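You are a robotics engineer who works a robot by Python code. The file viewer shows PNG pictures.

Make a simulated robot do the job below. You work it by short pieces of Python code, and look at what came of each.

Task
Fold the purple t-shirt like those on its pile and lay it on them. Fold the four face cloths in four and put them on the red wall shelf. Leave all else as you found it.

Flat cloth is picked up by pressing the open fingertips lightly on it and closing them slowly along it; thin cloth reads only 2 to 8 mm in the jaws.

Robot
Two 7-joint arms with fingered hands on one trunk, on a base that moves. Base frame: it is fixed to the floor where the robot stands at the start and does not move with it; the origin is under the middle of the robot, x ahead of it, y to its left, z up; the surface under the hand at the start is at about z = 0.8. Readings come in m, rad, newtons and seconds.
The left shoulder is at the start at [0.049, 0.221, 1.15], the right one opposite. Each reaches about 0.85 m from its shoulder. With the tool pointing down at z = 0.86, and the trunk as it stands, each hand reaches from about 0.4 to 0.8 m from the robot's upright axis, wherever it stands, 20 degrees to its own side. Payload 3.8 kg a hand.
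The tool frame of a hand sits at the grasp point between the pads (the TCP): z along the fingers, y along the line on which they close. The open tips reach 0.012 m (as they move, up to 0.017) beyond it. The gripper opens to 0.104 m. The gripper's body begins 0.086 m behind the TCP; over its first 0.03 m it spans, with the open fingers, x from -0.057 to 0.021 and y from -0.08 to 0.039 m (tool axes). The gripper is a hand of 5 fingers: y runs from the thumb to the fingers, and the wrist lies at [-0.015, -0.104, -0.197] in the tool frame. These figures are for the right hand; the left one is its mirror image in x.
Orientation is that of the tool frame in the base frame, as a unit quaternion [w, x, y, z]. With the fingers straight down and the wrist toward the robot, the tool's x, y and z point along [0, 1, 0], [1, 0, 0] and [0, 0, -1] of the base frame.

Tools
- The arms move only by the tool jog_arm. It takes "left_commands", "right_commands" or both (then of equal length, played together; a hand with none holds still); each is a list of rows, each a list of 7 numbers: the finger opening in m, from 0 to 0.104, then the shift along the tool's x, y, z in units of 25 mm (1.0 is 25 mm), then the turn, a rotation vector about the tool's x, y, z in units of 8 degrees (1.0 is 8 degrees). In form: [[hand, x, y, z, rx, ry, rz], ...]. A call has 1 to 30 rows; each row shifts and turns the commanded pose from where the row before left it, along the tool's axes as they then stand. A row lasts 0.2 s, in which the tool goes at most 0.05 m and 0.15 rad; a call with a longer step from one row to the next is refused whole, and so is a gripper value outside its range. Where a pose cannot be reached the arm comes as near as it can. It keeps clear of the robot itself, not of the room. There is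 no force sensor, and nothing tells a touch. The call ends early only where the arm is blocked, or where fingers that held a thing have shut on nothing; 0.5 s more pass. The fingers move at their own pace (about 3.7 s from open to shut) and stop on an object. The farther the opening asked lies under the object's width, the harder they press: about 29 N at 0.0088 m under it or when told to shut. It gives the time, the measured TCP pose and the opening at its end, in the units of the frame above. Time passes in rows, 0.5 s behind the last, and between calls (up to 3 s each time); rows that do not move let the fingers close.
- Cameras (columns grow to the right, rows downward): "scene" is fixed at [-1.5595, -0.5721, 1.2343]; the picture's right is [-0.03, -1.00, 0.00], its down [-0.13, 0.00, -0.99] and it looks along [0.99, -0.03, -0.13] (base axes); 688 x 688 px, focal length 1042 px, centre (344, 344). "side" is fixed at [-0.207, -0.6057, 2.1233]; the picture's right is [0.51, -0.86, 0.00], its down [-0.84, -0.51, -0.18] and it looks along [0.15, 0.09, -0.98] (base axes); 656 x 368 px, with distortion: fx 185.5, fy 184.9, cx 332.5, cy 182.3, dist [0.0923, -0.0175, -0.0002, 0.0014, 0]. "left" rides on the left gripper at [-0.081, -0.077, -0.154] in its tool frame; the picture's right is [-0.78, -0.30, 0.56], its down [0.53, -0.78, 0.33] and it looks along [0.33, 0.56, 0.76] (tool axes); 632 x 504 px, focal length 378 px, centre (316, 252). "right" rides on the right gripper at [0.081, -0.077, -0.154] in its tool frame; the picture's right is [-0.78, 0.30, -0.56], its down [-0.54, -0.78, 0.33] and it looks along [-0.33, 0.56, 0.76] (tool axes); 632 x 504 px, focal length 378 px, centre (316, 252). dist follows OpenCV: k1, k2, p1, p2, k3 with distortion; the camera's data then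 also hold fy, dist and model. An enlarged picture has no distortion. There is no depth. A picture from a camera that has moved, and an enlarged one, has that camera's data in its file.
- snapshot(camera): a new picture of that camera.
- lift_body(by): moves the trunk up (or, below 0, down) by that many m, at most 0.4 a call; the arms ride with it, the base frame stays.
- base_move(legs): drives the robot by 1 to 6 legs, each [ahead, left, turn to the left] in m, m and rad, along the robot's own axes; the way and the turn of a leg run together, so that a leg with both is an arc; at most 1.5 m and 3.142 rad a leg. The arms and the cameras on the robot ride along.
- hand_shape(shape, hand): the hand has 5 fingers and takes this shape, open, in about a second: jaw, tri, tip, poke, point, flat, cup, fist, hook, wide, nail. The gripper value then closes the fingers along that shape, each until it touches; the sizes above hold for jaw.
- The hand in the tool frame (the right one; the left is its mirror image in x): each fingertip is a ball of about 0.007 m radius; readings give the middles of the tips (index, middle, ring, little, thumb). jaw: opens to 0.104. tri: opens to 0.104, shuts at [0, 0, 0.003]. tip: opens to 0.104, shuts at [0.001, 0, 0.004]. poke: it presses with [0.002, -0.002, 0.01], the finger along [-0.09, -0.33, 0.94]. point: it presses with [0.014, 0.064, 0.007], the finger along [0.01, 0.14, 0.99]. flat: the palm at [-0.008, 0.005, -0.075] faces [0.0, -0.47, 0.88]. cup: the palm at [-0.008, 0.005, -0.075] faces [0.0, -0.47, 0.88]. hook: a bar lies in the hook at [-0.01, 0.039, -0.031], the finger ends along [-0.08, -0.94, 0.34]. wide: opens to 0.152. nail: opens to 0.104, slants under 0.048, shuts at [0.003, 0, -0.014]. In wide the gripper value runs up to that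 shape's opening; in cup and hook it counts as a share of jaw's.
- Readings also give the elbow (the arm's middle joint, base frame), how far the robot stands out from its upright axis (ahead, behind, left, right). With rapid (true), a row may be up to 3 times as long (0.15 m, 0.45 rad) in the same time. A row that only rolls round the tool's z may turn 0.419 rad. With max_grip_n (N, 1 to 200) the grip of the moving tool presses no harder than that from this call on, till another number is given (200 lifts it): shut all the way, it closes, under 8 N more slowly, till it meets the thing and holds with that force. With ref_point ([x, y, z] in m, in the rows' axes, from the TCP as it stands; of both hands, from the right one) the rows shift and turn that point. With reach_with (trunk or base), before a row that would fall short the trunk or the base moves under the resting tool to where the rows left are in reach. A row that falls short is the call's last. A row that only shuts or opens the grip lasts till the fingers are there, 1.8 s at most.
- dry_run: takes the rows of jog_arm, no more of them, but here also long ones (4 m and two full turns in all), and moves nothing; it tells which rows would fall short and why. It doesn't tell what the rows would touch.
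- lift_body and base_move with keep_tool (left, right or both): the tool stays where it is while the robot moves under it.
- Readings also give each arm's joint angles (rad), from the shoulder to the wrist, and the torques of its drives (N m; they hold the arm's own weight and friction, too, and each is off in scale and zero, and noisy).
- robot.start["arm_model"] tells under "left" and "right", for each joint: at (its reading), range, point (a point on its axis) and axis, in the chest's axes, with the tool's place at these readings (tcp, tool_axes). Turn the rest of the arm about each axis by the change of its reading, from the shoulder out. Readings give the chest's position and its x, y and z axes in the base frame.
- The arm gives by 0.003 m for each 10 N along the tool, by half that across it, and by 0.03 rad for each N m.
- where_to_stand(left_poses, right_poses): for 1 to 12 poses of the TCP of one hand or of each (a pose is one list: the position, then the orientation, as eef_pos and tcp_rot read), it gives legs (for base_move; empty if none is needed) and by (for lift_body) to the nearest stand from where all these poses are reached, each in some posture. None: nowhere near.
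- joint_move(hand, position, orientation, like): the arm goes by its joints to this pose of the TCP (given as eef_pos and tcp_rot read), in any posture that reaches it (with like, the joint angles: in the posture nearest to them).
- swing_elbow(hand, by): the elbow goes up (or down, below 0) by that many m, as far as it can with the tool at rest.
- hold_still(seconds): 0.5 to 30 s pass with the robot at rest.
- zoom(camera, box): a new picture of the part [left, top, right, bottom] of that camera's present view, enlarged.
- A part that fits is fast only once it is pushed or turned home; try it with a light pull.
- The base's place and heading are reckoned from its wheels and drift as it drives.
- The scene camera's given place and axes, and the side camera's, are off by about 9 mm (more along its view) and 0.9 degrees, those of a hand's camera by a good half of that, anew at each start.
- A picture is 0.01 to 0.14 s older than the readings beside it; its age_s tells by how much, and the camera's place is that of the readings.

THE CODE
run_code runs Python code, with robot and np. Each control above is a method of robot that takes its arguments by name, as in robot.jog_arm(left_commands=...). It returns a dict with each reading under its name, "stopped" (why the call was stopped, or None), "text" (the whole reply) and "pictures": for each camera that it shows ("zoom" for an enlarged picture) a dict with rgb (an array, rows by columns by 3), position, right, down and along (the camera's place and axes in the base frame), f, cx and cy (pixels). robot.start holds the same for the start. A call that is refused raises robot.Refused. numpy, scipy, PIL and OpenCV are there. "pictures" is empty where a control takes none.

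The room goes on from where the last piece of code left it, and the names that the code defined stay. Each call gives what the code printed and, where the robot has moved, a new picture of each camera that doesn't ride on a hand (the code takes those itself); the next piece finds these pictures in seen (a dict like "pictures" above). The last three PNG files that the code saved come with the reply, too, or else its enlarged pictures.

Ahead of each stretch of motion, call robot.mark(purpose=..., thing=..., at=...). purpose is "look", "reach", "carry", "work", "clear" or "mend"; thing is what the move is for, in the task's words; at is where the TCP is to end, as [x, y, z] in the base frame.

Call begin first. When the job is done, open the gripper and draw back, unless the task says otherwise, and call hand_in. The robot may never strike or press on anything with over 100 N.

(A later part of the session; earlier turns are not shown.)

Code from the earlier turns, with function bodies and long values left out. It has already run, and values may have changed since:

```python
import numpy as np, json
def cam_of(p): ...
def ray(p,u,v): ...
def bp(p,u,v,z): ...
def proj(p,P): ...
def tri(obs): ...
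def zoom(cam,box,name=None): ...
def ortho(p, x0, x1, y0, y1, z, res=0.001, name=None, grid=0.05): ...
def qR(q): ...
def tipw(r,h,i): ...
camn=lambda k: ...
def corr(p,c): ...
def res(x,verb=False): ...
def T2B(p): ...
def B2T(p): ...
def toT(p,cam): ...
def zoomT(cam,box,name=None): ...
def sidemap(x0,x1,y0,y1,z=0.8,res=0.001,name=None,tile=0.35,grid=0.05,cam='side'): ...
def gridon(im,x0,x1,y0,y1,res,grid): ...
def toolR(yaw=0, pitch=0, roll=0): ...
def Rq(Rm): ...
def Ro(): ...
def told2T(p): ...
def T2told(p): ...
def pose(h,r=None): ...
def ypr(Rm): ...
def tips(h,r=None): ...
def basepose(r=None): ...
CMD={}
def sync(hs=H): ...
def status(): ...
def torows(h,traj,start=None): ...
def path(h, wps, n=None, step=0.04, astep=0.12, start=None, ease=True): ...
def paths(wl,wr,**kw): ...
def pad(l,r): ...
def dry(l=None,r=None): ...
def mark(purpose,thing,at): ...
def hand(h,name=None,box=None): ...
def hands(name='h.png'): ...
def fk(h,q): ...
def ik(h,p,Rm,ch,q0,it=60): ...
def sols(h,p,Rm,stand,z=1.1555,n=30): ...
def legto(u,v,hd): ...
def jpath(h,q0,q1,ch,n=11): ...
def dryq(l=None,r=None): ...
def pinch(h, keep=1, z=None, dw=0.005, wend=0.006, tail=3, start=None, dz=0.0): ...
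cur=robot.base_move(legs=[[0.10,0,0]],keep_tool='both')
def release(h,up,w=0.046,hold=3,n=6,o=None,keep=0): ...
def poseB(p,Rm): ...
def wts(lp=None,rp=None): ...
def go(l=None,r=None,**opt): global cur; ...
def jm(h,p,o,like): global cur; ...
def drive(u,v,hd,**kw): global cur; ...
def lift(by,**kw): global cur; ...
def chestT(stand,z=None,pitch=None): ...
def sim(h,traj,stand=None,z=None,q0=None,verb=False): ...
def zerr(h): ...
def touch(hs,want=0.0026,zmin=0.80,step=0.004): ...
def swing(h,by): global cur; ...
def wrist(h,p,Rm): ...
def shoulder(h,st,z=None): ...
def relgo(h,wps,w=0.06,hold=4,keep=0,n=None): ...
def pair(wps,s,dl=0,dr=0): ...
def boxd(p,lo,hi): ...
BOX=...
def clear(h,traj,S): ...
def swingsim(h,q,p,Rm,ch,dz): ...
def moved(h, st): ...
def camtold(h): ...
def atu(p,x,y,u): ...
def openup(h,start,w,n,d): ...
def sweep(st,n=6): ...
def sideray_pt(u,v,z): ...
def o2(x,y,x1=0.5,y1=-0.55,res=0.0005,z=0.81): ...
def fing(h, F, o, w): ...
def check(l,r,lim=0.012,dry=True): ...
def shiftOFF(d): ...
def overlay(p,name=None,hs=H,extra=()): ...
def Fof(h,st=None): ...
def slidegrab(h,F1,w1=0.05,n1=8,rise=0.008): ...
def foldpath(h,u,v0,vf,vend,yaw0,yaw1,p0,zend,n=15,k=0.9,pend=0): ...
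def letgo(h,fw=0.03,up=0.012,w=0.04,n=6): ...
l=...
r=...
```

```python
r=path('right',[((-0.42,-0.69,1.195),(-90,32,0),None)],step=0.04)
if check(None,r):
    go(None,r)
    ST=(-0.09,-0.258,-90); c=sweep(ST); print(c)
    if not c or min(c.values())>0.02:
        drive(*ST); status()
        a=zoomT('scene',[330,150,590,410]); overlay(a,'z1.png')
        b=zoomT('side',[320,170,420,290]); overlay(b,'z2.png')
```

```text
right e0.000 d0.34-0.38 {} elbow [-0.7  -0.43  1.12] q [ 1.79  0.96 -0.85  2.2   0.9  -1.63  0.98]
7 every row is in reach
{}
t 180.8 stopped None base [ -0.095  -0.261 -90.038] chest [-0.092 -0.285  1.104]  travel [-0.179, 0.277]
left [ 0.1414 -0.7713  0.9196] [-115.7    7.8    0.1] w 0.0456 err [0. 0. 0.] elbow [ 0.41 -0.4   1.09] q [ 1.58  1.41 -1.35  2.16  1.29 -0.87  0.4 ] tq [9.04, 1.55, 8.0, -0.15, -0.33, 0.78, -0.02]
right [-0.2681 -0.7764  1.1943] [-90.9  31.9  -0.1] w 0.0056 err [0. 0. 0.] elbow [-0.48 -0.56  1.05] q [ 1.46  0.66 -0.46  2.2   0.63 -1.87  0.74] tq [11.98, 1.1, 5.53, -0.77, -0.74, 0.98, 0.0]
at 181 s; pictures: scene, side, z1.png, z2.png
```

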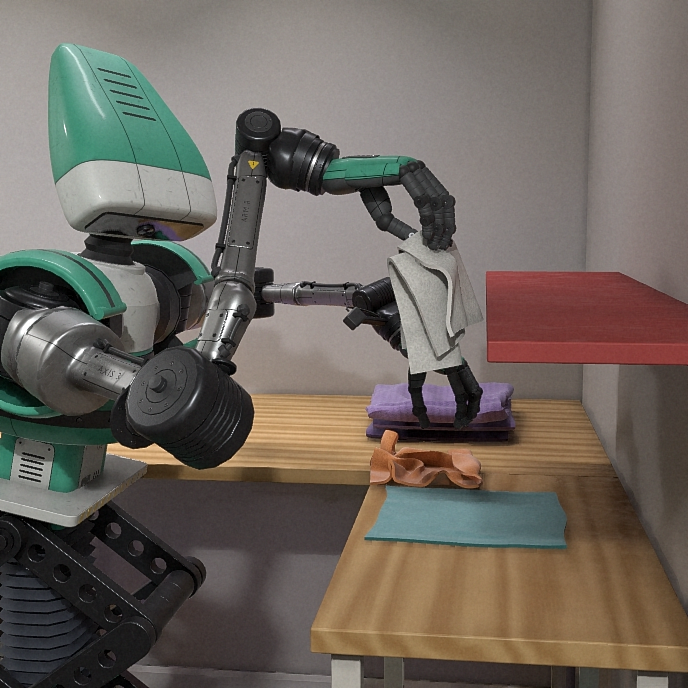

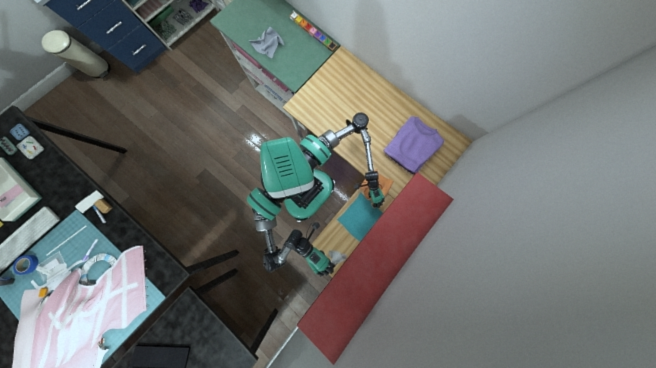

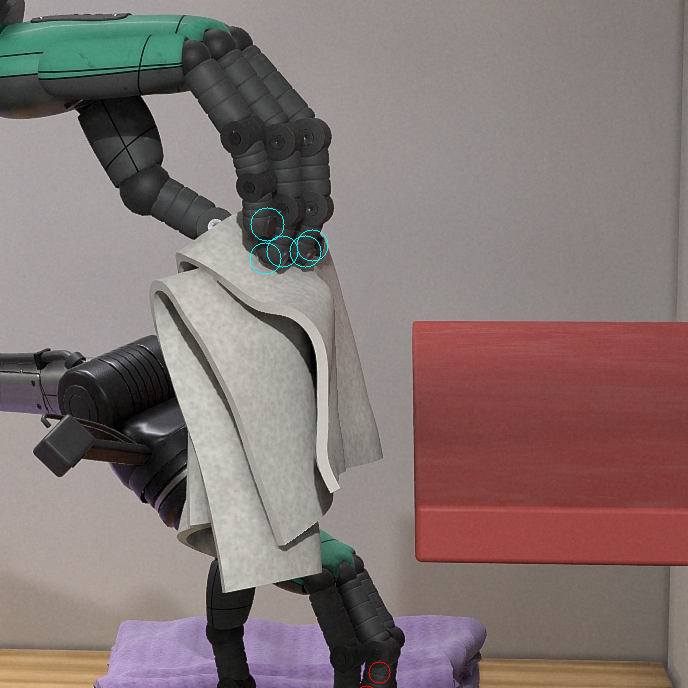

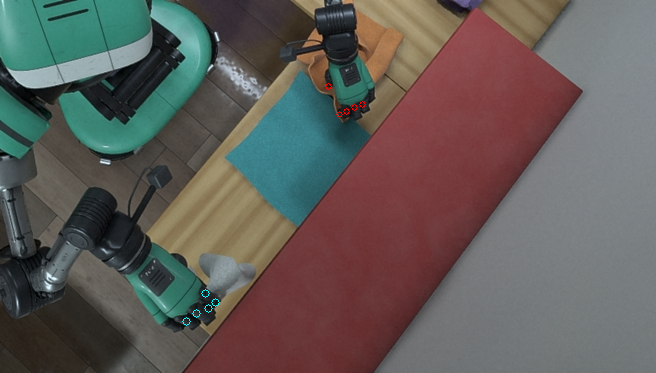

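```python
r=path('right',[((-0.28,-0.86,1.19),(-90,24,0),None),((-0.29,-0.94,1.172),(-90,15,0),None),((-0.29,-0.99,1.155),(-90,8,0),None)],step=0.024)
BOX['shelf']=([-0.577,-1.06,1.107],[0.388,-0.835,1.127])
if check(None,r):
    go(None,r); status(); print(cur['right_fingertips'])
    a=zoomT('scene',[470,200,688,400],'z1.png'); hr=hand('right','h.png')
    b=zoomT('side',[320,230,420,320],'z2.png')
```

```text
right e0.000 d0.35-0.59 {('wallR', 'palm'): 0.034} elbow [-0.4  -0.6   1.15] q [ 1.9   0.35 -0.88  0.89  0.84 -1.48  0.35]
13 every row is in reach
t 187.1 stopped None base [ -0.095  -0.261 -90.038] chest [-0.092 -0.285  1.104]  travel [-0.179, 0.277]
left [ 0.142  -0.7715  0.9192] [-115.7    7.8    0.1] w 0.0456 err [ 0.6 -0.2 -0.4] elbow [ 0.41 -0.4   1.09] q [ 1.58  1.41 -1.35  2.16  1.28 -0.87  0.4 ] tq [8.84, 1.57, 7.76, -0.11, -0.19, 0.9, -0.09]
right [-0.2884 -0.9904  1.1558] [-89.7   8.   -0.2] w 0.0031 err [ 1.6 -0.4  0.8] elbow [-0.37 -0.61  1.14] q [ 1.83  0.26 -0.64  0.86  0.63 -1.53  0.26] tq [17.84, 0.38, 3.63, 3.98, -0.26, 0.93, 0.03]
[[0.0055, 0.0147, 0.0053], [-0.0126, 0.0109, 0.0052], [-0.0283, 0.0046, 0.0002], [-0.0426, 0.0049, -0.0128], [0.0023, -0.0052, 0.0007]]
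at 187 s; pictures: scene, side, z1.png, h.png, z2.png
```

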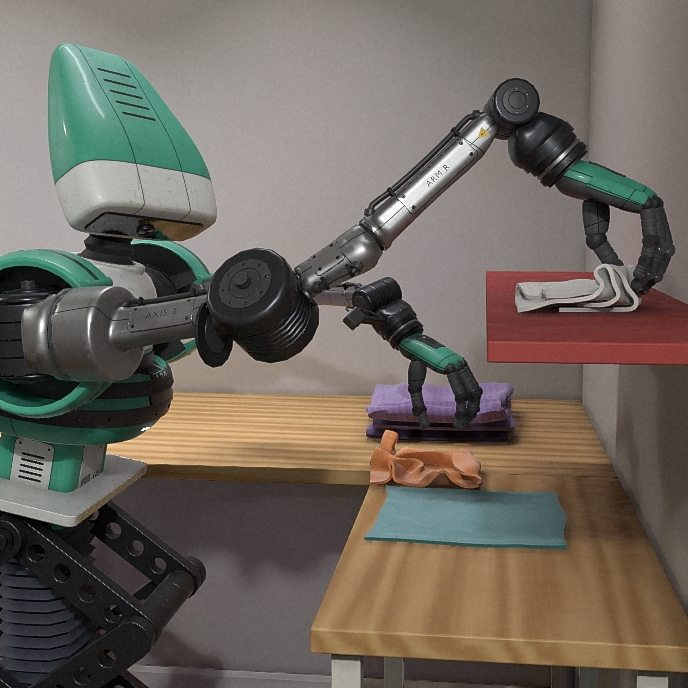

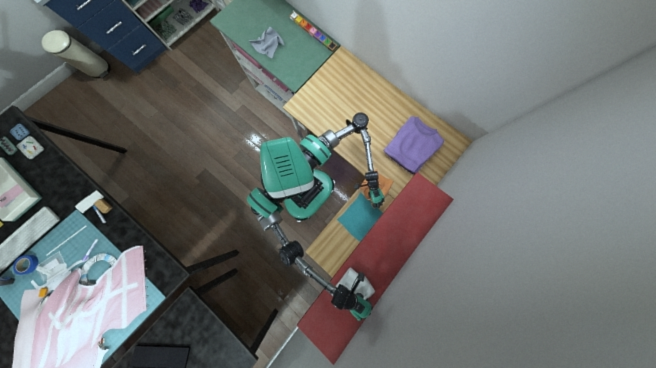

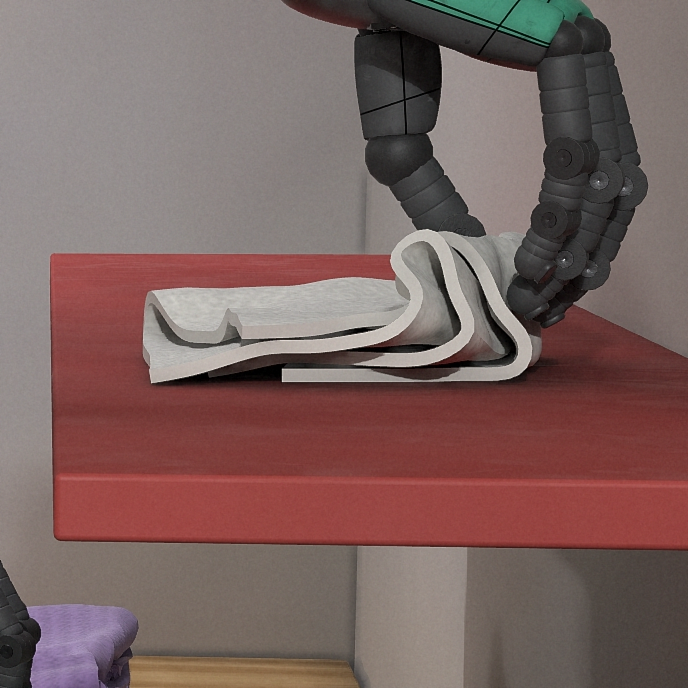

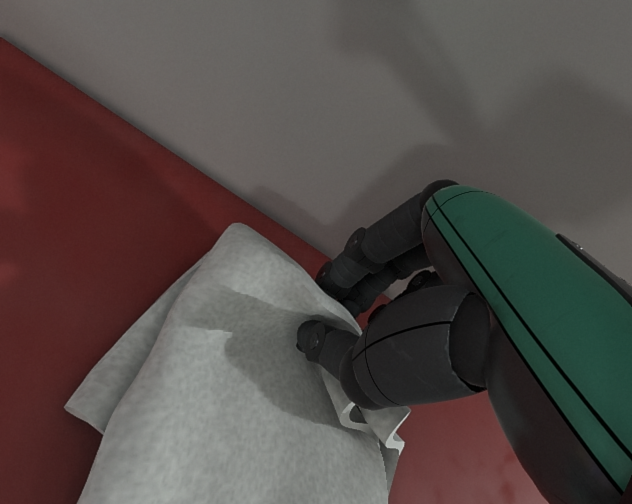

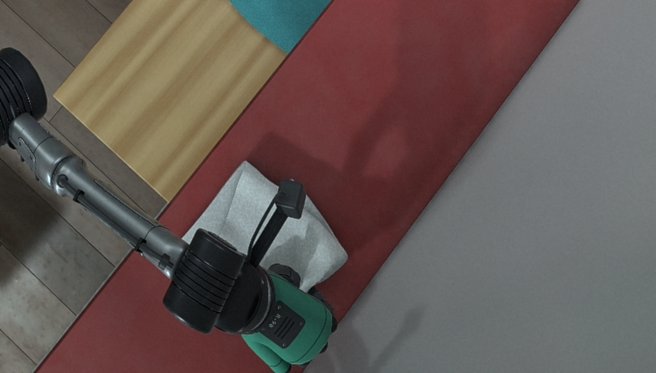

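```python
print(atu(a,647,183,-0.285),atu(a,150,380,-0.36),atu(a,283,378,-0.36),atu(a,530,360,-0.35),atu(a,425,232,-0.35))
r=path('right',[((-0.29,-1.016,1.161),(-90,30,0),0.024)],n=6)
r+=path('right',[((-0.29,-1.016,1.19),(-90,33,0),0.024),((-0.27,-0.93,1.235),(-90,35,0),0.05)],start=list(r[-1]),n=7)
if check(None,r):
    mark('clear','white face cloth',(-0.27,-0.93,1.235))
    go(None,r); status()
    a=zoomT('scene',[470,200,688,400],'z1.png'); hr=hand('right','h.png')
    _=sidemap(-0.45,-0.15,-1.08,-0.8,z=1.14,res=0.0005,name='o1.png',grid=0.02)
```

```text
[-0.285 -1.032  1.192] [-0.36  -0.866  1.131] [-0.36  -0.908  1.132] [-0.35  -0.987  1.138] [-0.35  -0.953  1.179]
right e0.000 d0.47-0.58 {('wallR', 'palm'): 0.035} elbow [-0.44 -0.59  1.08] q [ 1.63  0.49 -0.6   1.61  0.51 -1.48  0.54]
13 every row is in reach
t 190.2 stopped None base [ -0.095  -0.261 -90.038] chest [-0.092 -0.285  1.103]  travel [-0.179, 0.277]
left [ 0.1417 -0.7714  0.9191] [-115.7    7.8   -0. ] w 0.0456 err [ 0.3 -0.1 -0.5] elbow [ 0.41 -0.4   1.09] q [ 1.58  1.41 -1.35  2.16  1.29 -0.87  0.4 ] tq [9.57, 2.2, 8.03, 0.03, -0.22, 0.71, -0.01]
right [-0.2693 -0.9298  1.2347] [-90.   35.2   0. ] w 0.049 err [ 0.7  0.2 -0.3] elbow [-0.44 -0.59  1.08] q [ 1.63  0.5  -0.6   1.61  0.51 -1.47  0.54] tq [16.17, 0.02, 5.92, 1.7, -0.47, 0.92, -0.07]
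at 190 s; pictures: scene, side, z1.png, h.png, o1.png
```

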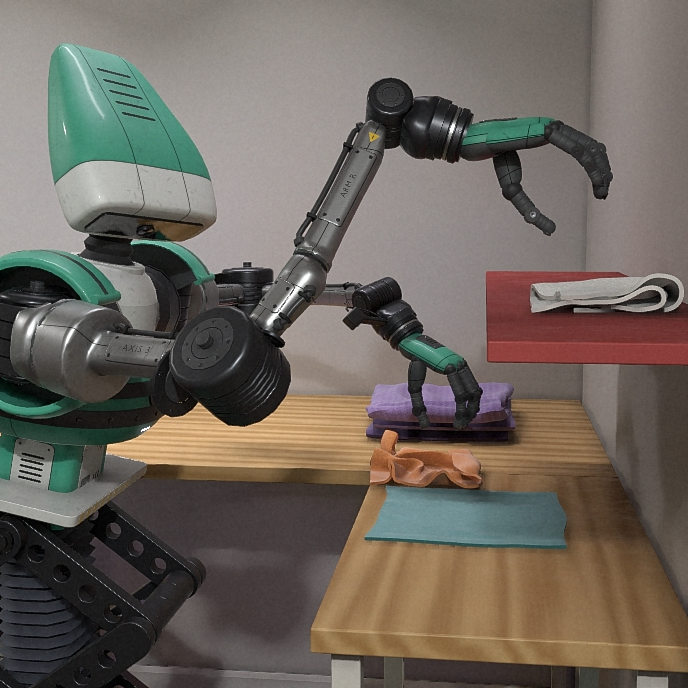

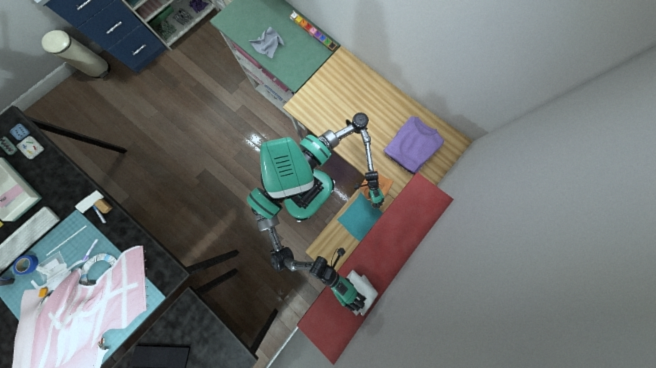

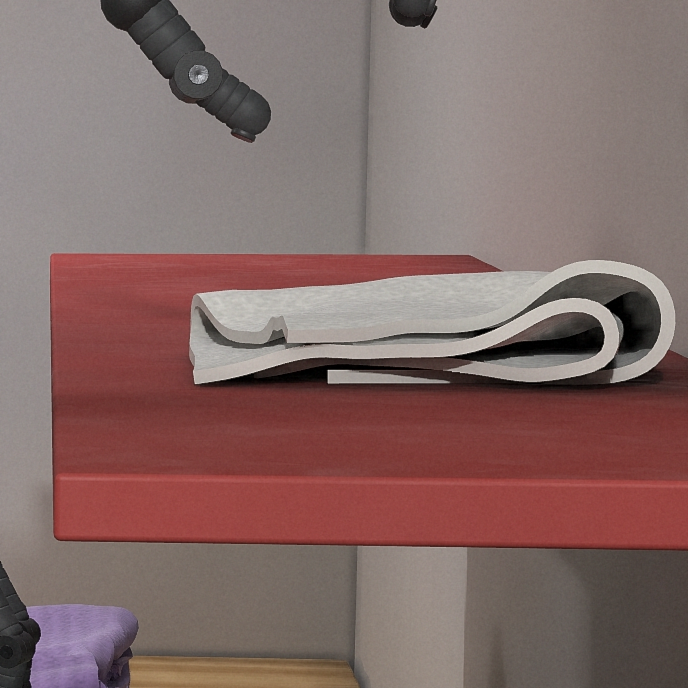

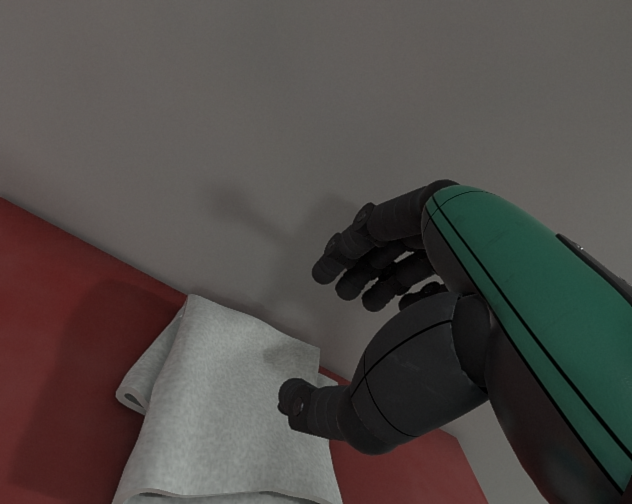

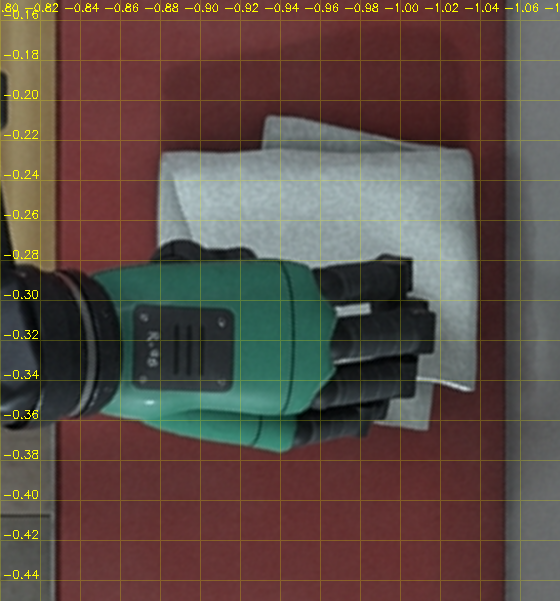

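```python
mark('mend','white face cloth',(-0.278,-0.88,1.147))
r=path('right',[((-0.278,-0.955,1.185),(-90,10,0),0.03),((-0.278,-0.96,1.148),(-90,1,0),0.03)],step=0.025)
if check(None,r):
    go(None,r); print(zerr('right')); touch(['right'],zmin=1.135,step=0.003)
    p,Rm,w=CMD['right']
    r=path('right',[(p+[0,0.074,0],None,None)],n=7)
    r+=path('right',[((-0.278,-0.875,1.18),(-90,10,0),0.064),((-0.278,-0.805,1.175),(-90,34,0),0.064),((-0.278,-0.79,1.14),(-90,44,0),0.064)],start=list(r[-1]),n=10)
    if check(None,r):
        go(None,r); status()
        a=zoomT('scene',[420,220,640,400]); overlay(a,'z1.png'); hr=hand('right','h.png')
```

```text
right e0.000 d0.48-0.58 {} elbow [-0.38 -0.61  1.14] q [ 1.85  0.28 -0.7   0.92  0.72 -1.67  0.33]
8 every row is in reach
0.0026999999999999247
touch [('right', np.float64(1.1507), np.float64(2.7))]
right e0.000 d0.28-0.58 {} elbow [-0.58 -0.46  1.09] q [ 1.58  1.17 -0.93  2.41  0.56 -1.35  1.16]
17 every row is in reach
t 196.1 stopped None base [ -0.095  -0.261 -90.038] chest [-0.092 -0.285  1.103]  travel [-0.179, 0.277]
left [ 0.1419 -0.7715  0.9195] [-115.7    7.9    0.1] w 0.0456 err [ 0.5 -0.2 -0.1] elbow [ 0.41 -0.4   1.09] q [ 1.58  1.42 -1.35  2.16  1.29 -0.87  0.39] tq [9.03, 0.93, 7.94, -0.26, -0.29, 0.83, 0.01]
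right [-0.2772 -0.7902  1.1401] [-89.6  44.    0.2] w 0.0635 err [ 0.8 -0.2  0.1] elbow [-0.52 -0.5   0.99] q [ 1.09  0.83 -0.4   2.41  0.41 -1.52  0.81] tq [10.24, 3.11, 5.77, 0.12, -0.89, 0.93, -0.03]
at 196 s; pictures: scene, side, z1.png, h.png
```

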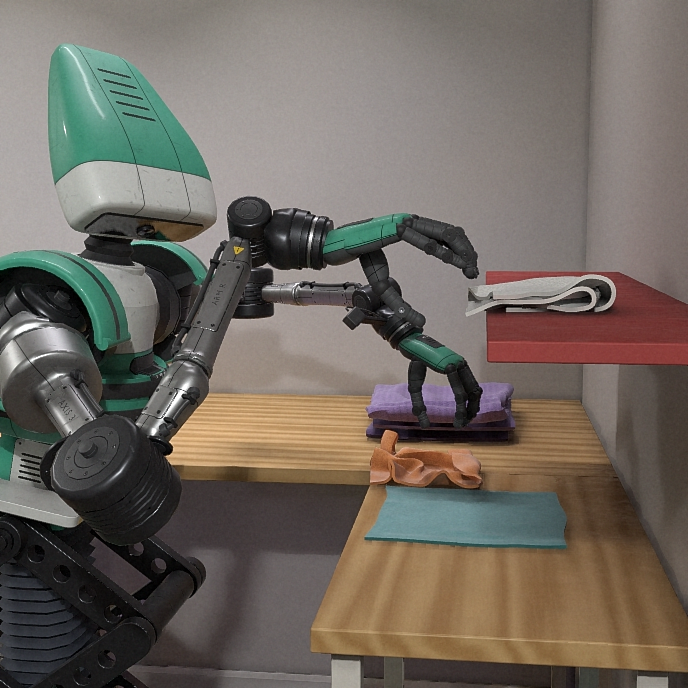

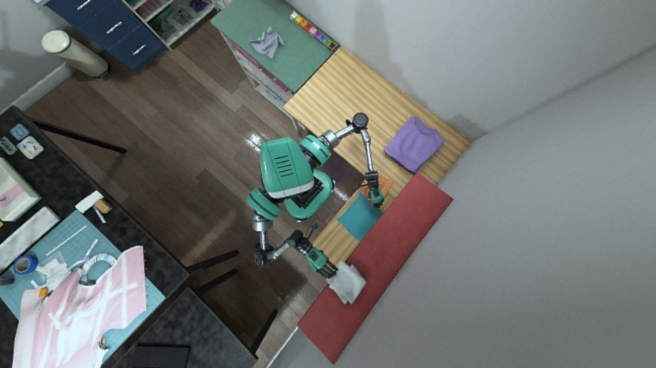

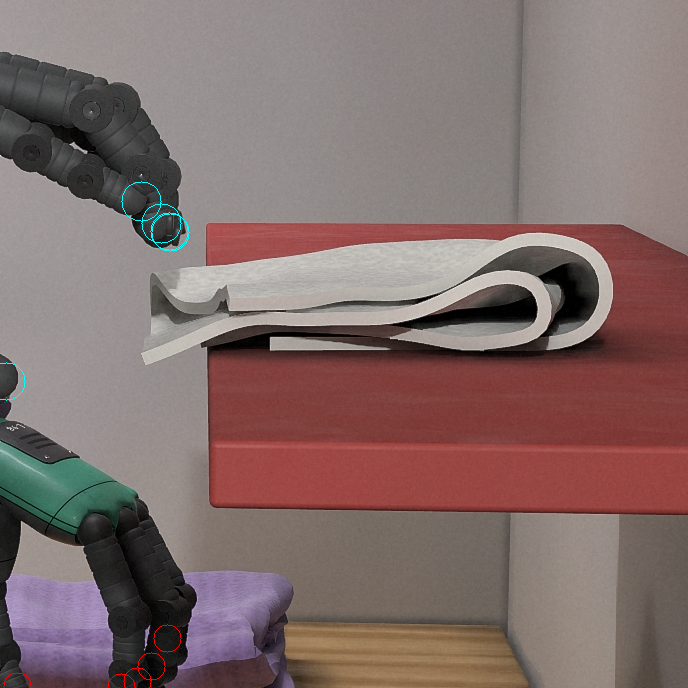

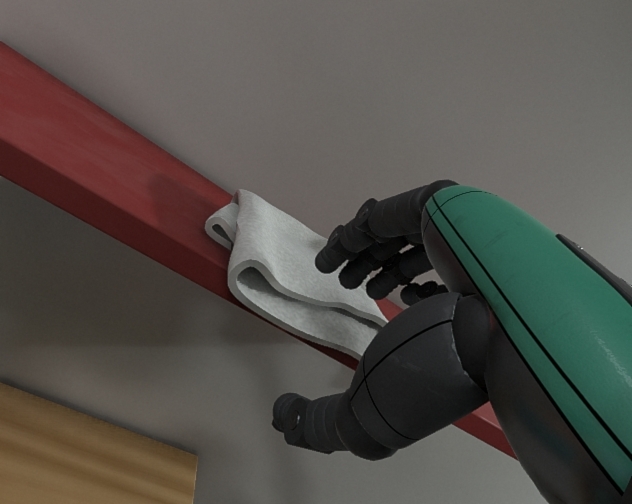

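```python
def thumbpose(T,o,w):
    Rm=toolR(*o); return (np.array(T,float)+Rm@np.array([0,0.007+w/2,-0.003]),Rm,w)
U=-0.256
Ts=[(-0.772,1.108,46,0.06),(-0.79,1.106,50,0.055),(-0.807,1.105,53,0.05),(-0.816,1.106,55,0.045),(-0.818,1.111,55,0.04),(-0.819,1.117,55,0.035),(-0.82,1.123,55,0.03),(-0.821,1.129,55,0.025),(-0.824,1.135,55,0.02),(-0.828,1.139,55,0.015),(-0.831,1.141,55,0.008),(-0.833,1.143,55,0.006)]
us=[-0.272,-0.264,-0.258]+[U]*9
r=[thumbpose((u,v,z),(-90,p,0),w) for u,(v,z,p,w) in zip(us,Ts)]
r=[(p,Rm,w if w>=0.013 else 0.0) for p,Rm,w in r]; r+=[r[-1]]*2
if check(None,r):
    go(None,r); status(); print(cur['right_fingertips'])
    a=zoomT('scene',[420,220,640,400],'z1.png'); hr=hand('right','h.png')
```

```text
right e0.000 d0.28-0.30 {} elbow [-0.51 -0.51  0.97] q [ 1.08  0.76 -0.54  2.32  0.11 -1.32  0.87]
14 every row is in reach
t 199.4 stopped None base [ -0.095  -0.261 -90.038] chest [-0.092 -0.285  1.103]  travel [-0.179, 0.277]
left [ 0.1419 -0.7715  0.9192] [-115.7    7.8   -0. ] w 0.0456 err [ 0.4 -0.2 -0.4] elbow [ 0.41 -0.4   1.09] q [ 1.58  1.42 -1.35  2.16  1.29 -0.87  0.4 ] tq [9.1, 1.39, 8.12, -0.29, -0.24, 0.8, -0.02]
right [-0.2555 -0.8372  1.1526] [-89.8  55.    0.1] w 0.0 err [ 0.5 -0.9 -0.3] elbow [-0.5  -0.51  0.97] q [ 1.07  0.75 -0.52  2.31  0.11 -1.31  0.85] tq [11.34, 2.64, 6.34, 1.25, -0.81, 0.83, -0.05]
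[[0.0063, 0.0045, 0.005], [-0.0105, 0.0031, 0.0052], [-0.0275, 0.0036, 0.0], [-0.0433, 0.0022, -0.0125], [0.0002, -0.0139, 0.0038]]
at 200 s; pictures: scene, side, z1.png, h.png
```

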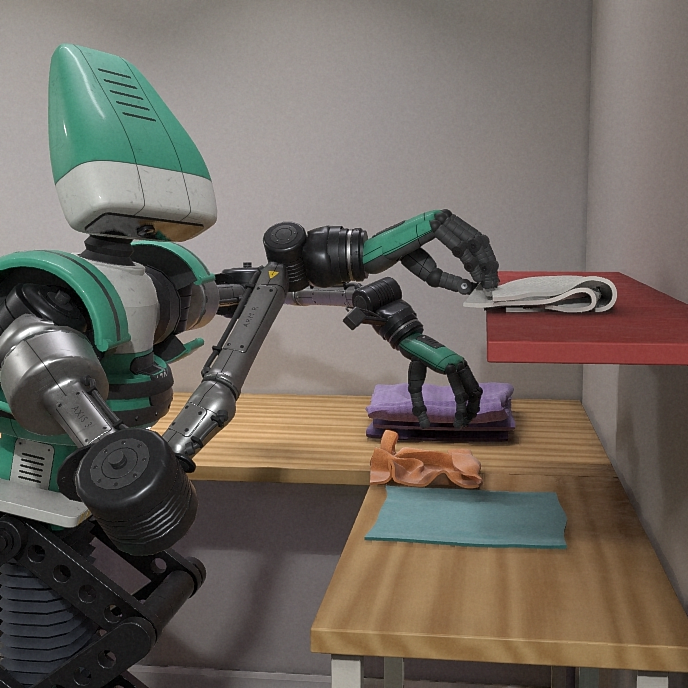

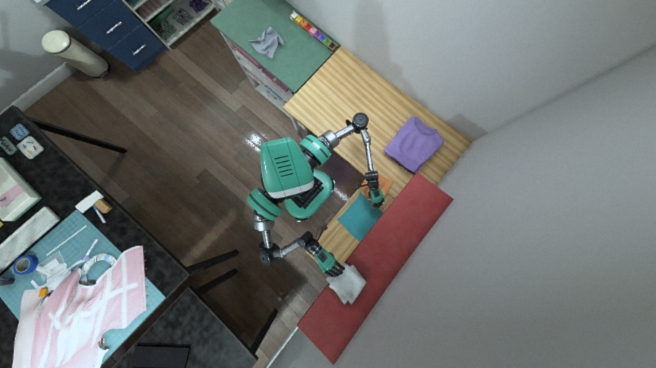

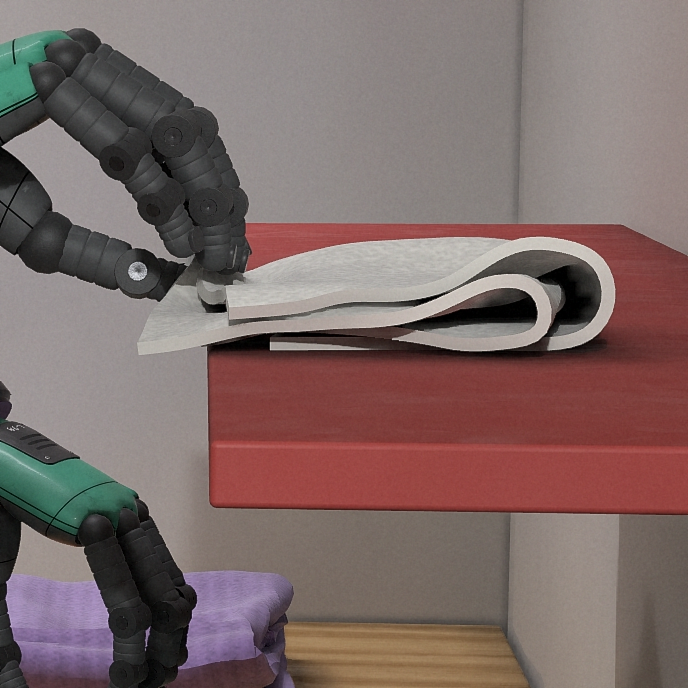

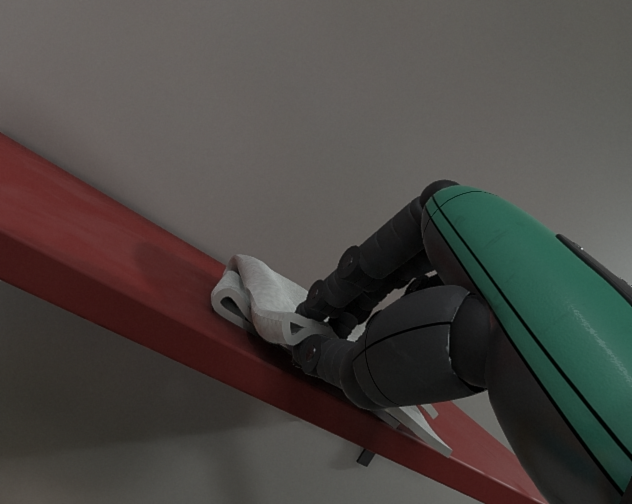

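```python
r=path('right',[((-0.252,-0.88,1.195),(-94,42,0),None),((-0.247,-0.945,1.228),(-98,28,0),None)],n=6)
r+=path('right',[((-0.244,-0.91,1.195),(-100,42,0),None),((-0.243,-0.872,1.158),(-100,55,0),None)],n=7,start=list(r[-1]))
if check(None,r):
    go(None,r); status()
    a=zoomT('scene',[420,220,640,400],'z1.png'); hr=hand('right','h.png')
    _=sidemap(-0.45,-0.15,-1.08,-0.8,z=1.14,res=0.0005,name='o1.png',grid=0.02)
```

```text
right e0.000 d0.32-0.51 {} elbow [-0.47 -0.55  1.  ] q [ 1.29  0.63 -0.77  2.14 -0.08 -1.48  0.96]
13 every row is in reach
t 202.9 stopped None base [ -0.095  -0.261 -90.038] chest [-0.091 -0.285  1.104]  travel [-0.179, 0.277]
left [ 0.1419 -0.7715  0.9193] [-115.7    7.8   -0. ] w 0.0456 err [ 0.5 -0.2 -0.3] elbow [ 0.41 -0.4   1.09] q [ 1.58  1.41 -1.35  2.16  1.29 -0.87  0.4 ] tq [8.9, 1.15, 7.8, -0.05, -0.28, 0.8, -0.02]
right [-0.2423 -0.8723  1.1578] [-99.7  54.9  -0. ] w 0.0 err [ 0.7 -0.3 -0.2] elbow [-0.47 -0.55  0.99] q [ 1.26  0.61 -0.73  2.13 -0.08 -1.47  0.93] tq [13.97, 0.5, 6.77, 1.15, -0.77, 0.58, -0.1]
at 203 s; pictures: scene, side, z1.png, h.png, o1.png
```

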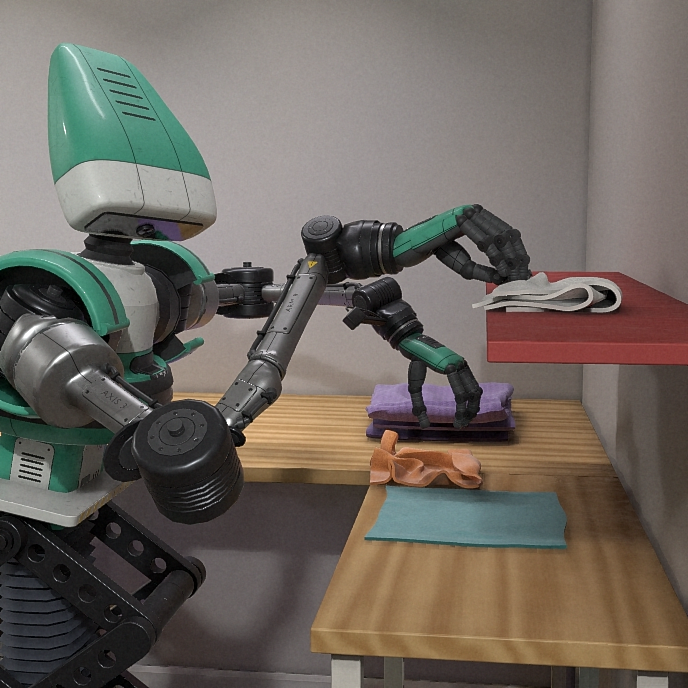

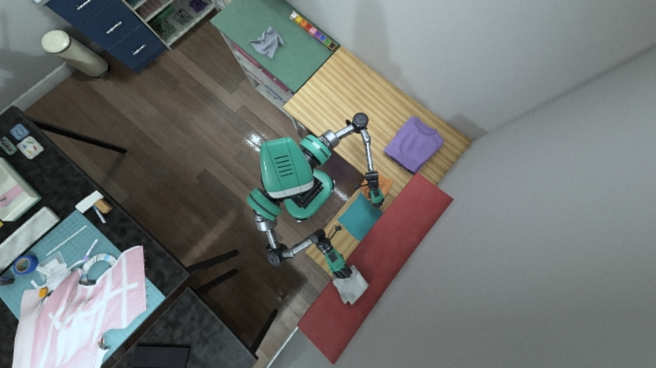

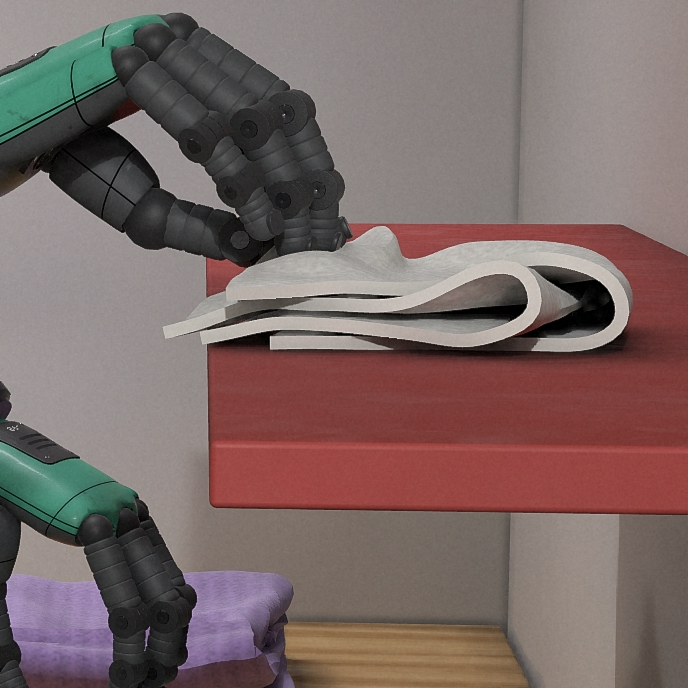

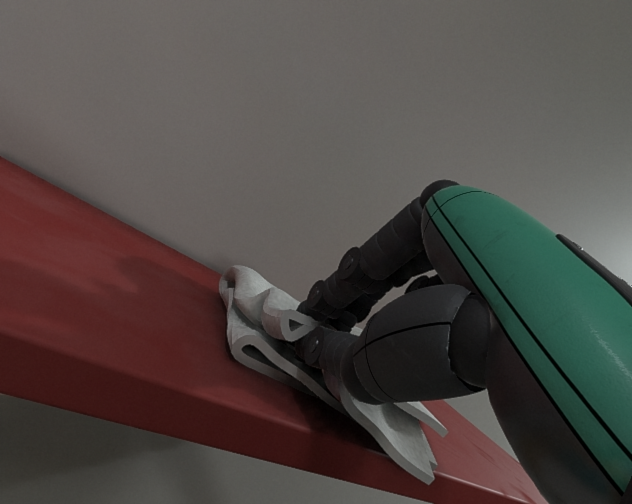

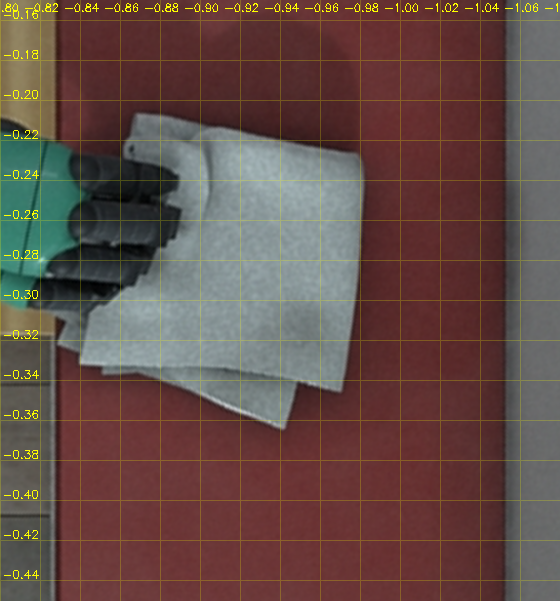

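```python
status()
import inspect
```

```text
t 202.9 stopped None base [ -0.095  -0.261 -90.038] chest [-0.091 -0.285  1.104]  travel [-0.179, 0.277]
left [ 0.1419 -0.7715  0.9193] [-115.7    7.8   -0. ] w 0.0456 err [ 0.5 -0.2 -0.3] elbow [ 0.41 -0.4   1.09] q [ 1.58  1.41 -1.35  2.16  1.29 -0.87  0.4 ] tq [8.9, 1.15, 7.8, -0.05, -0.28, 0.8, -0.02]
right [-0.2423 -0.8723  1.1578] [-99.7  54.9  -0. ] w 0.0 err [ 0.7 -0.3 -0.2] elbow [-0.47 -0.55  0.99] q [ 1.26  0.61 -0.73  2.13 -0.08 -1.47  0.93] tq [13.97, 0.5, 6.77, 1.15, -0.77, 0.58, -0.1]
at 203 s; pictures: none, as the robot has not moved
```

```python
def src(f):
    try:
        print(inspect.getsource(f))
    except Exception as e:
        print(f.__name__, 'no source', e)
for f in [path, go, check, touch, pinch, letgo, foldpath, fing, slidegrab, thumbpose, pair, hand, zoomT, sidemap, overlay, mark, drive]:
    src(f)
print(BOX)
```

```text
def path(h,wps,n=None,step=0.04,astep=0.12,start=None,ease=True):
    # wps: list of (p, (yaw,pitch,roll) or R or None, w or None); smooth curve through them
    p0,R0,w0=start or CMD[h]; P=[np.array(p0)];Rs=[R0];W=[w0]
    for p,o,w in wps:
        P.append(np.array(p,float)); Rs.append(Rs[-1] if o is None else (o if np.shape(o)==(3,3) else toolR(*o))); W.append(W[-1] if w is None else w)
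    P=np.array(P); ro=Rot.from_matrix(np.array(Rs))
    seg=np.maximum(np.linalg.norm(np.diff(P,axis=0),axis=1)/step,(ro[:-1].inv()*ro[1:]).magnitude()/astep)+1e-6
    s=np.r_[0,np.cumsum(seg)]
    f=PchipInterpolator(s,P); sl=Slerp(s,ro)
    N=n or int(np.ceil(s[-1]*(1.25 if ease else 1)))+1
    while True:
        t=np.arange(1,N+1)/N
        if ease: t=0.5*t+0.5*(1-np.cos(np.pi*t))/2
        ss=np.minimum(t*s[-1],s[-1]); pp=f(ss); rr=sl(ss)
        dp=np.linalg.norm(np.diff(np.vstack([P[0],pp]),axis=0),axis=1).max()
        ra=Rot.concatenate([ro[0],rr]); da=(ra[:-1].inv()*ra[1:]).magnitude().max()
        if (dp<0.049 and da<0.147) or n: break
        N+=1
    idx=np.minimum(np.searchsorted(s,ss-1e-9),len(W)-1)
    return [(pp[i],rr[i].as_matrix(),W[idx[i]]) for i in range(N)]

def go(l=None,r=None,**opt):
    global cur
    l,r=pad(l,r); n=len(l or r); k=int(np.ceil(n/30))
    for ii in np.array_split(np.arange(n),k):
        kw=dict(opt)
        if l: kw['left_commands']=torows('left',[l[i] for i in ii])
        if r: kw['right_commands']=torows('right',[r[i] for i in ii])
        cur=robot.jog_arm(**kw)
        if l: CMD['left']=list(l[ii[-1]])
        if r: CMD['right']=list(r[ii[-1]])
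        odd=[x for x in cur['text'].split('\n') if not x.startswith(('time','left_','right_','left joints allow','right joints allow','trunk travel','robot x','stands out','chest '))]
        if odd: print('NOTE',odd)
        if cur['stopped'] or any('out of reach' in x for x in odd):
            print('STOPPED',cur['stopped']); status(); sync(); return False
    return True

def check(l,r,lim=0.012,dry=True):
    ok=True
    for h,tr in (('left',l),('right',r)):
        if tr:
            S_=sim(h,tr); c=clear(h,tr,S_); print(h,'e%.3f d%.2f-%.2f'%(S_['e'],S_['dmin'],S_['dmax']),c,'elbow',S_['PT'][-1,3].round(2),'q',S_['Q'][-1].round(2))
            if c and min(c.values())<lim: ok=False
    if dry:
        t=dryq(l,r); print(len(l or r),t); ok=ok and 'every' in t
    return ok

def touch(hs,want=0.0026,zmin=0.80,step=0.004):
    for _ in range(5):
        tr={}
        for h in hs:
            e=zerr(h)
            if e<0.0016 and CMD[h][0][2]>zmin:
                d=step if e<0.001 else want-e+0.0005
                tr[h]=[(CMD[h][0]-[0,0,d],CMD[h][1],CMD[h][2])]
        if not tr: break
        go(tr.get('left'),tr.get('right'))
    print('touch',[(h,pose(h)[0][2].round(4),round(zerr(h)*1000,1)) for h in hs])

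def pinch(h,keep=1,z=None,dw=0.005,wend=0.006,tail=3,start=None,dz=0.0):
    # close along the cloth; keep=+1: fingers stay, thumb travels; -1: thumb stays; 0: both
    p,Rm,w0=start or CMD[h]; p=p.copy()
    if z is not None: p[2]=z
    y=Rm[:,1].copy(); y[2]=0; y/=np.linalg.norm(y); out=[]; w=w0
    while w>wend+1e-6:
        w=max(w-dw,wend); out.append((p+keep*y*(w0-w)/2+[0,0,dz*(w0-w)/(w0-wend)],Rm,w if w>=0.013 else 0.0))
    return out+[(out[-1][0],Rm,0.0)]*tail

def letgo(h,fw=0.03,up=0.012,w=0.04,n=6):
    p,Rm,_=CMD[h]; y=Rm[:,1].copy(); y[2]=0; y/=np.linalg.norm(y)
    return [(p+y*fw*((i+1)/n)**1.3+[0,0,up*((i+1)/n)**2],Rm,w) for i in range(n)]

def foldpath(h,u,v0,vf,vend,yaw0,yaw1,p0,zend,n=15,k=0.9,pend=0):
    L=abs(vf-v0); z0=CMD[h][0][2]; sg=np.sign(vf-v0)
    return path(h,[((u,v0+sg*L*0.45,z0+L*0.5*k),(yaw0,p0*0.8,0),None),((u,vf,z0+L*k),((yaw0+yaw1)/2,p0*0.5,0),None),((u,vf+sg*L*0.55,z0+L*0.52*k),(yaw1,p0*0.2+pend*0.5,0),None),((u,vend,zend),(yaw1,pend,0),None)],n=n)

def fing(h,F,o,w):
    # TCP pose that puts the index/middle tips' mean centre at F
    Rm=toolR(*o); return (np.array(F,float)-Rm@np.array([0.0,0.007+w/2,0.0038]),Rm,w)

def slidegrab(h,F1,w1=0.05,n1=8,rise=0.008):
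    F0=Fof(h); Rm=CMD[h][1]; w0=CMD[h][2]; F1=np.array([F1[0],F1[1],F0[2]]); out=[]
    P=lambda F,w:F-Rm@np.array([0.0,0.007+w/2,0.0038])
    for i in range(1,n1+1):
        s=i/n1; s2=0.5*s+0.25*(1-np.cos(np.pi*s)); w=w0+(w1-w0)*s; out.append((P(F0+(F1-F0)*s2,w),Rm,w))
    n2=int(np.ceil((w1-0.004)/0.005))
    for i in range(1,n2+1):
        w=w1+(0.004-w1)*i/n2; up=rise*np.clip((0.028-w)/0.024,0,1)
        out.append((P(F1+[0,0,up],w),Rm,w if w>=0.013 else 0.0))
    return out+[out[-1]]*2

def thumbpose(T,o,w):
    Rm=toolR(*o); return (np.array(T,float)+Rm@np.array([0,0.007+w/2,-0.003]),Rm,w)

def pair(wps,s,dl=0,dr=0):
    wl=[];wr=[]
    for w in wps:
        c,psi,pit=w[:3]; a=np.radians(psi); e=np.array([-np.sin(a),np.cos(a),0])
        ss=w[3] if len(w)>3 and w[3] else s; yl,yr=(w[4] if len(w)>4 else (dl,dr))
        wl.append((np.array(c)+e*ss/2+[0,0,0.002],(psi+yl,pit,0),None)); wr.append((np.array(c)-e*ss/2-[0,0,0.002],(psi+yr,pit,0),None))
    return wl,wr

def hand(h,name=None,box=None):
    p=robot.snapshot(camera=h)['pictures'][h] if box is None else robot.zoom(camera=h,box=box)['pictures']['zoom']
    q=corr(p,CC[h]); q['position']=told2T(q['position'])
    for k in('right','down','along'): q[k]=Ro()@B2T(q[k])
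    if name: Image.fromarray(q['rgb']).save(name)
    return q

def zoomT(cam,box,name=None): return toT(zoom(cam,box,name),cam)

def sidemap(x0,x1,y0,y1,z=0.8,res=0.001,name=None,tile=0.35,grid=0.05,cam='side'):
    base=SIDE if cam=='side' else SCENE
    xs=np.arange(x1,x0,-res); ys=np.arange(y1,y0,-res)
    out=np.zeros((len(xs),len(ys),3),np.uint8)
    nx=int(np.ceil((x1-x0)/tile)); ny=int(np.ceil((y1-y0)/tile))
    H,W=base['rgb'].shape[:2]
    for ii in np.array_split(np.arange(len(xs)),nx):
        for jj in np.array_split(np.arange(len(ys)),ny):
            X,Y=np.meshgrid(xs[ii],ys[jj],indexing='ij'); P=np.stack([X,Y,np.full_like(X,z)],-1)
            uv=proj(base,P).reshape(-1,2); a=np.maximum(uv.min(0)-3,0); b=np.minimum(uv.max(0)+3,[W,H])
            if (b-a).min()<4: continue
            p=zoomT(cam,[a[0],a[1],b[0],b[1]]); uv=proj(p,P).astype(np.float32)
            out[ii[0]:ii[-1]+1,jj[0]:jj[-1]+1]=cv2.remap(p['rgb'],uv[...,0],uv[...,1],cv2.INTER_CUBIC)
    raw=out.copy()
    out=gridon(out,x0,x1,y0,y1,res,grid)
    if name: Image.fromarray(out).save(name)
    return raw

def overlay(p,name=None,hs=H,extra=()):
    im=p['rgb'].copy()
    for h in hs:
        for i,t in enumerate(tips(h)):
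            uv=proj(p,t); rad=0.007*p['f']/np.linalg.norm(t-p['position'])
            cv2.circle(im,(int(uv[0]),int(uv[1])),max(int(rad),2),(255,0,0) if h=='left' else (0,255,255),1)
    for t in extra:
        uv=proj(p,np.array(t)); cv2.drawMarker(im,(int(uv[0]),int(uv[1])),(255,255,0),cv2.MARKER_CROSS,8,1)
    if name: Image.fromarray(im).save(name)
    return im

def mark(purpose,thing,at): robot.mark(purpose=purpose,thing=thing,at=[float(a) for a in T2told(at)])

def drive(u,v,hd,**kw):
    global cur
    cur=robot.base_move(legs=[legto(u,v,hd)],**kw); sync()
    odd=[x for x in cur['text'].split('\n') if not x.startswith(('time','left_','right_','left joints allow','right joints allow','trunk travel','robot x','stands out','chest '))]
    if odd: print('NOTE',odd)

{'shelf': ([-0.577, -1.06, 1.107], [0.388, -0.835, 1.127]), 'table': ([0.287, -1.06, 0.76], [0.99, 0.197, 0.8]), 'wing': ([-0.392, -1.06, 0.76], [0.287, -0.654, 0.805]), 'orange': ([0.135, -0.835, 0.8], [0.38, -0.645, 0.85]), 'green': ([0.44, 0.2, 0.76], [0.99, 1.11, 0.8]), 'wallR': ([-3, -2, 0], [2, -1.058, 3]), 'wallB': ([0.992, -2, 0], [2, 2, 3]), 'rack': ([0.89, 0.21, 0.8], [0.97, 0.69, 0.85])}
at 203 s; pictures: none, as the robot has not moved
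```

```python
a=sidemap(-0.5,-0.05,-1.08,-0.75,z=1.135,res=0.0007,name='a.png')
p=hand('right','b.png')
print(type(p))
s=robot.snapshot(camera='scene')['pictures']['scene']
from PIL import Image
Image.fromarray(s['rgb']).save('c.png')
```

```text
<class 'dict'>
at 203 s; pictures: a.png, b.png, c.png
```

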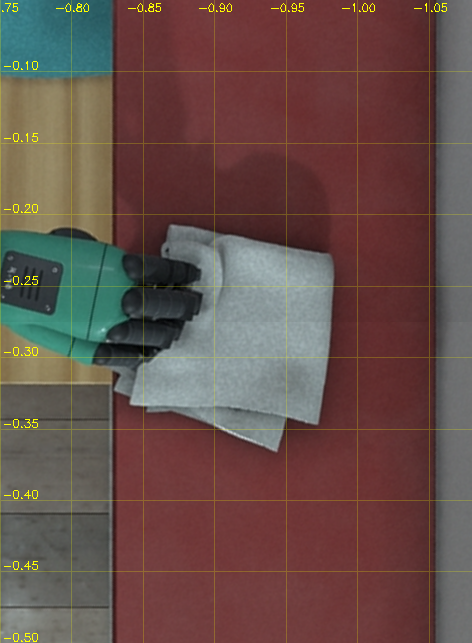

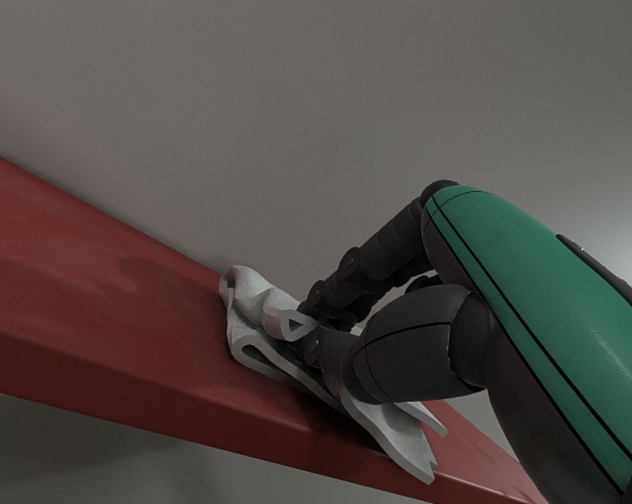

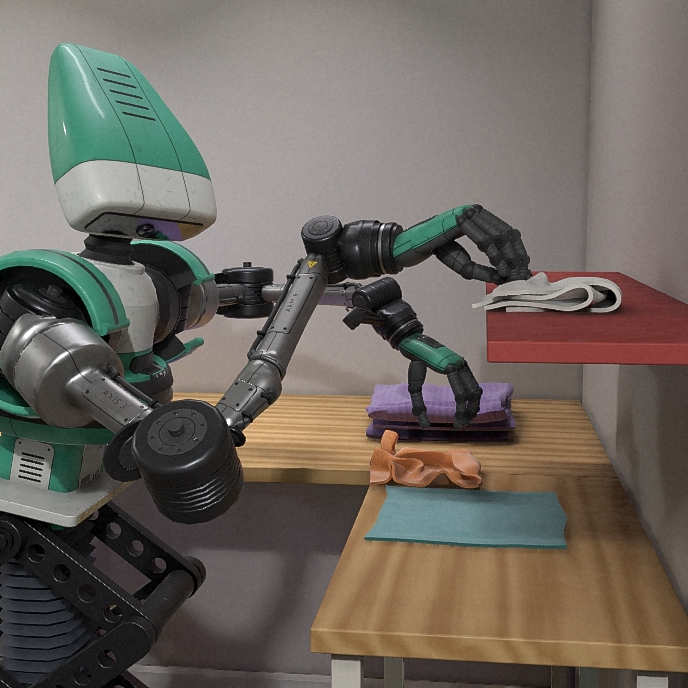

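```python
p=zoomT('scene',[450,220,640,350],'a.png')
p=hand('right','b.png',[200,230,480,500])
print(tips('right'))
```

```text
[[-0.23755048 -0.88009966  1.15879414]
 [-0.25355775 -0.87641363  1.15834656]
 [-0.26927949 -0.86869776  1.15913542]
 [-0.28345283 -0.85609887  1.16679078]
 [-0.24262802 -0.86947481  1.14807262]]
at 203 s; pictures: a.png, b.png
```

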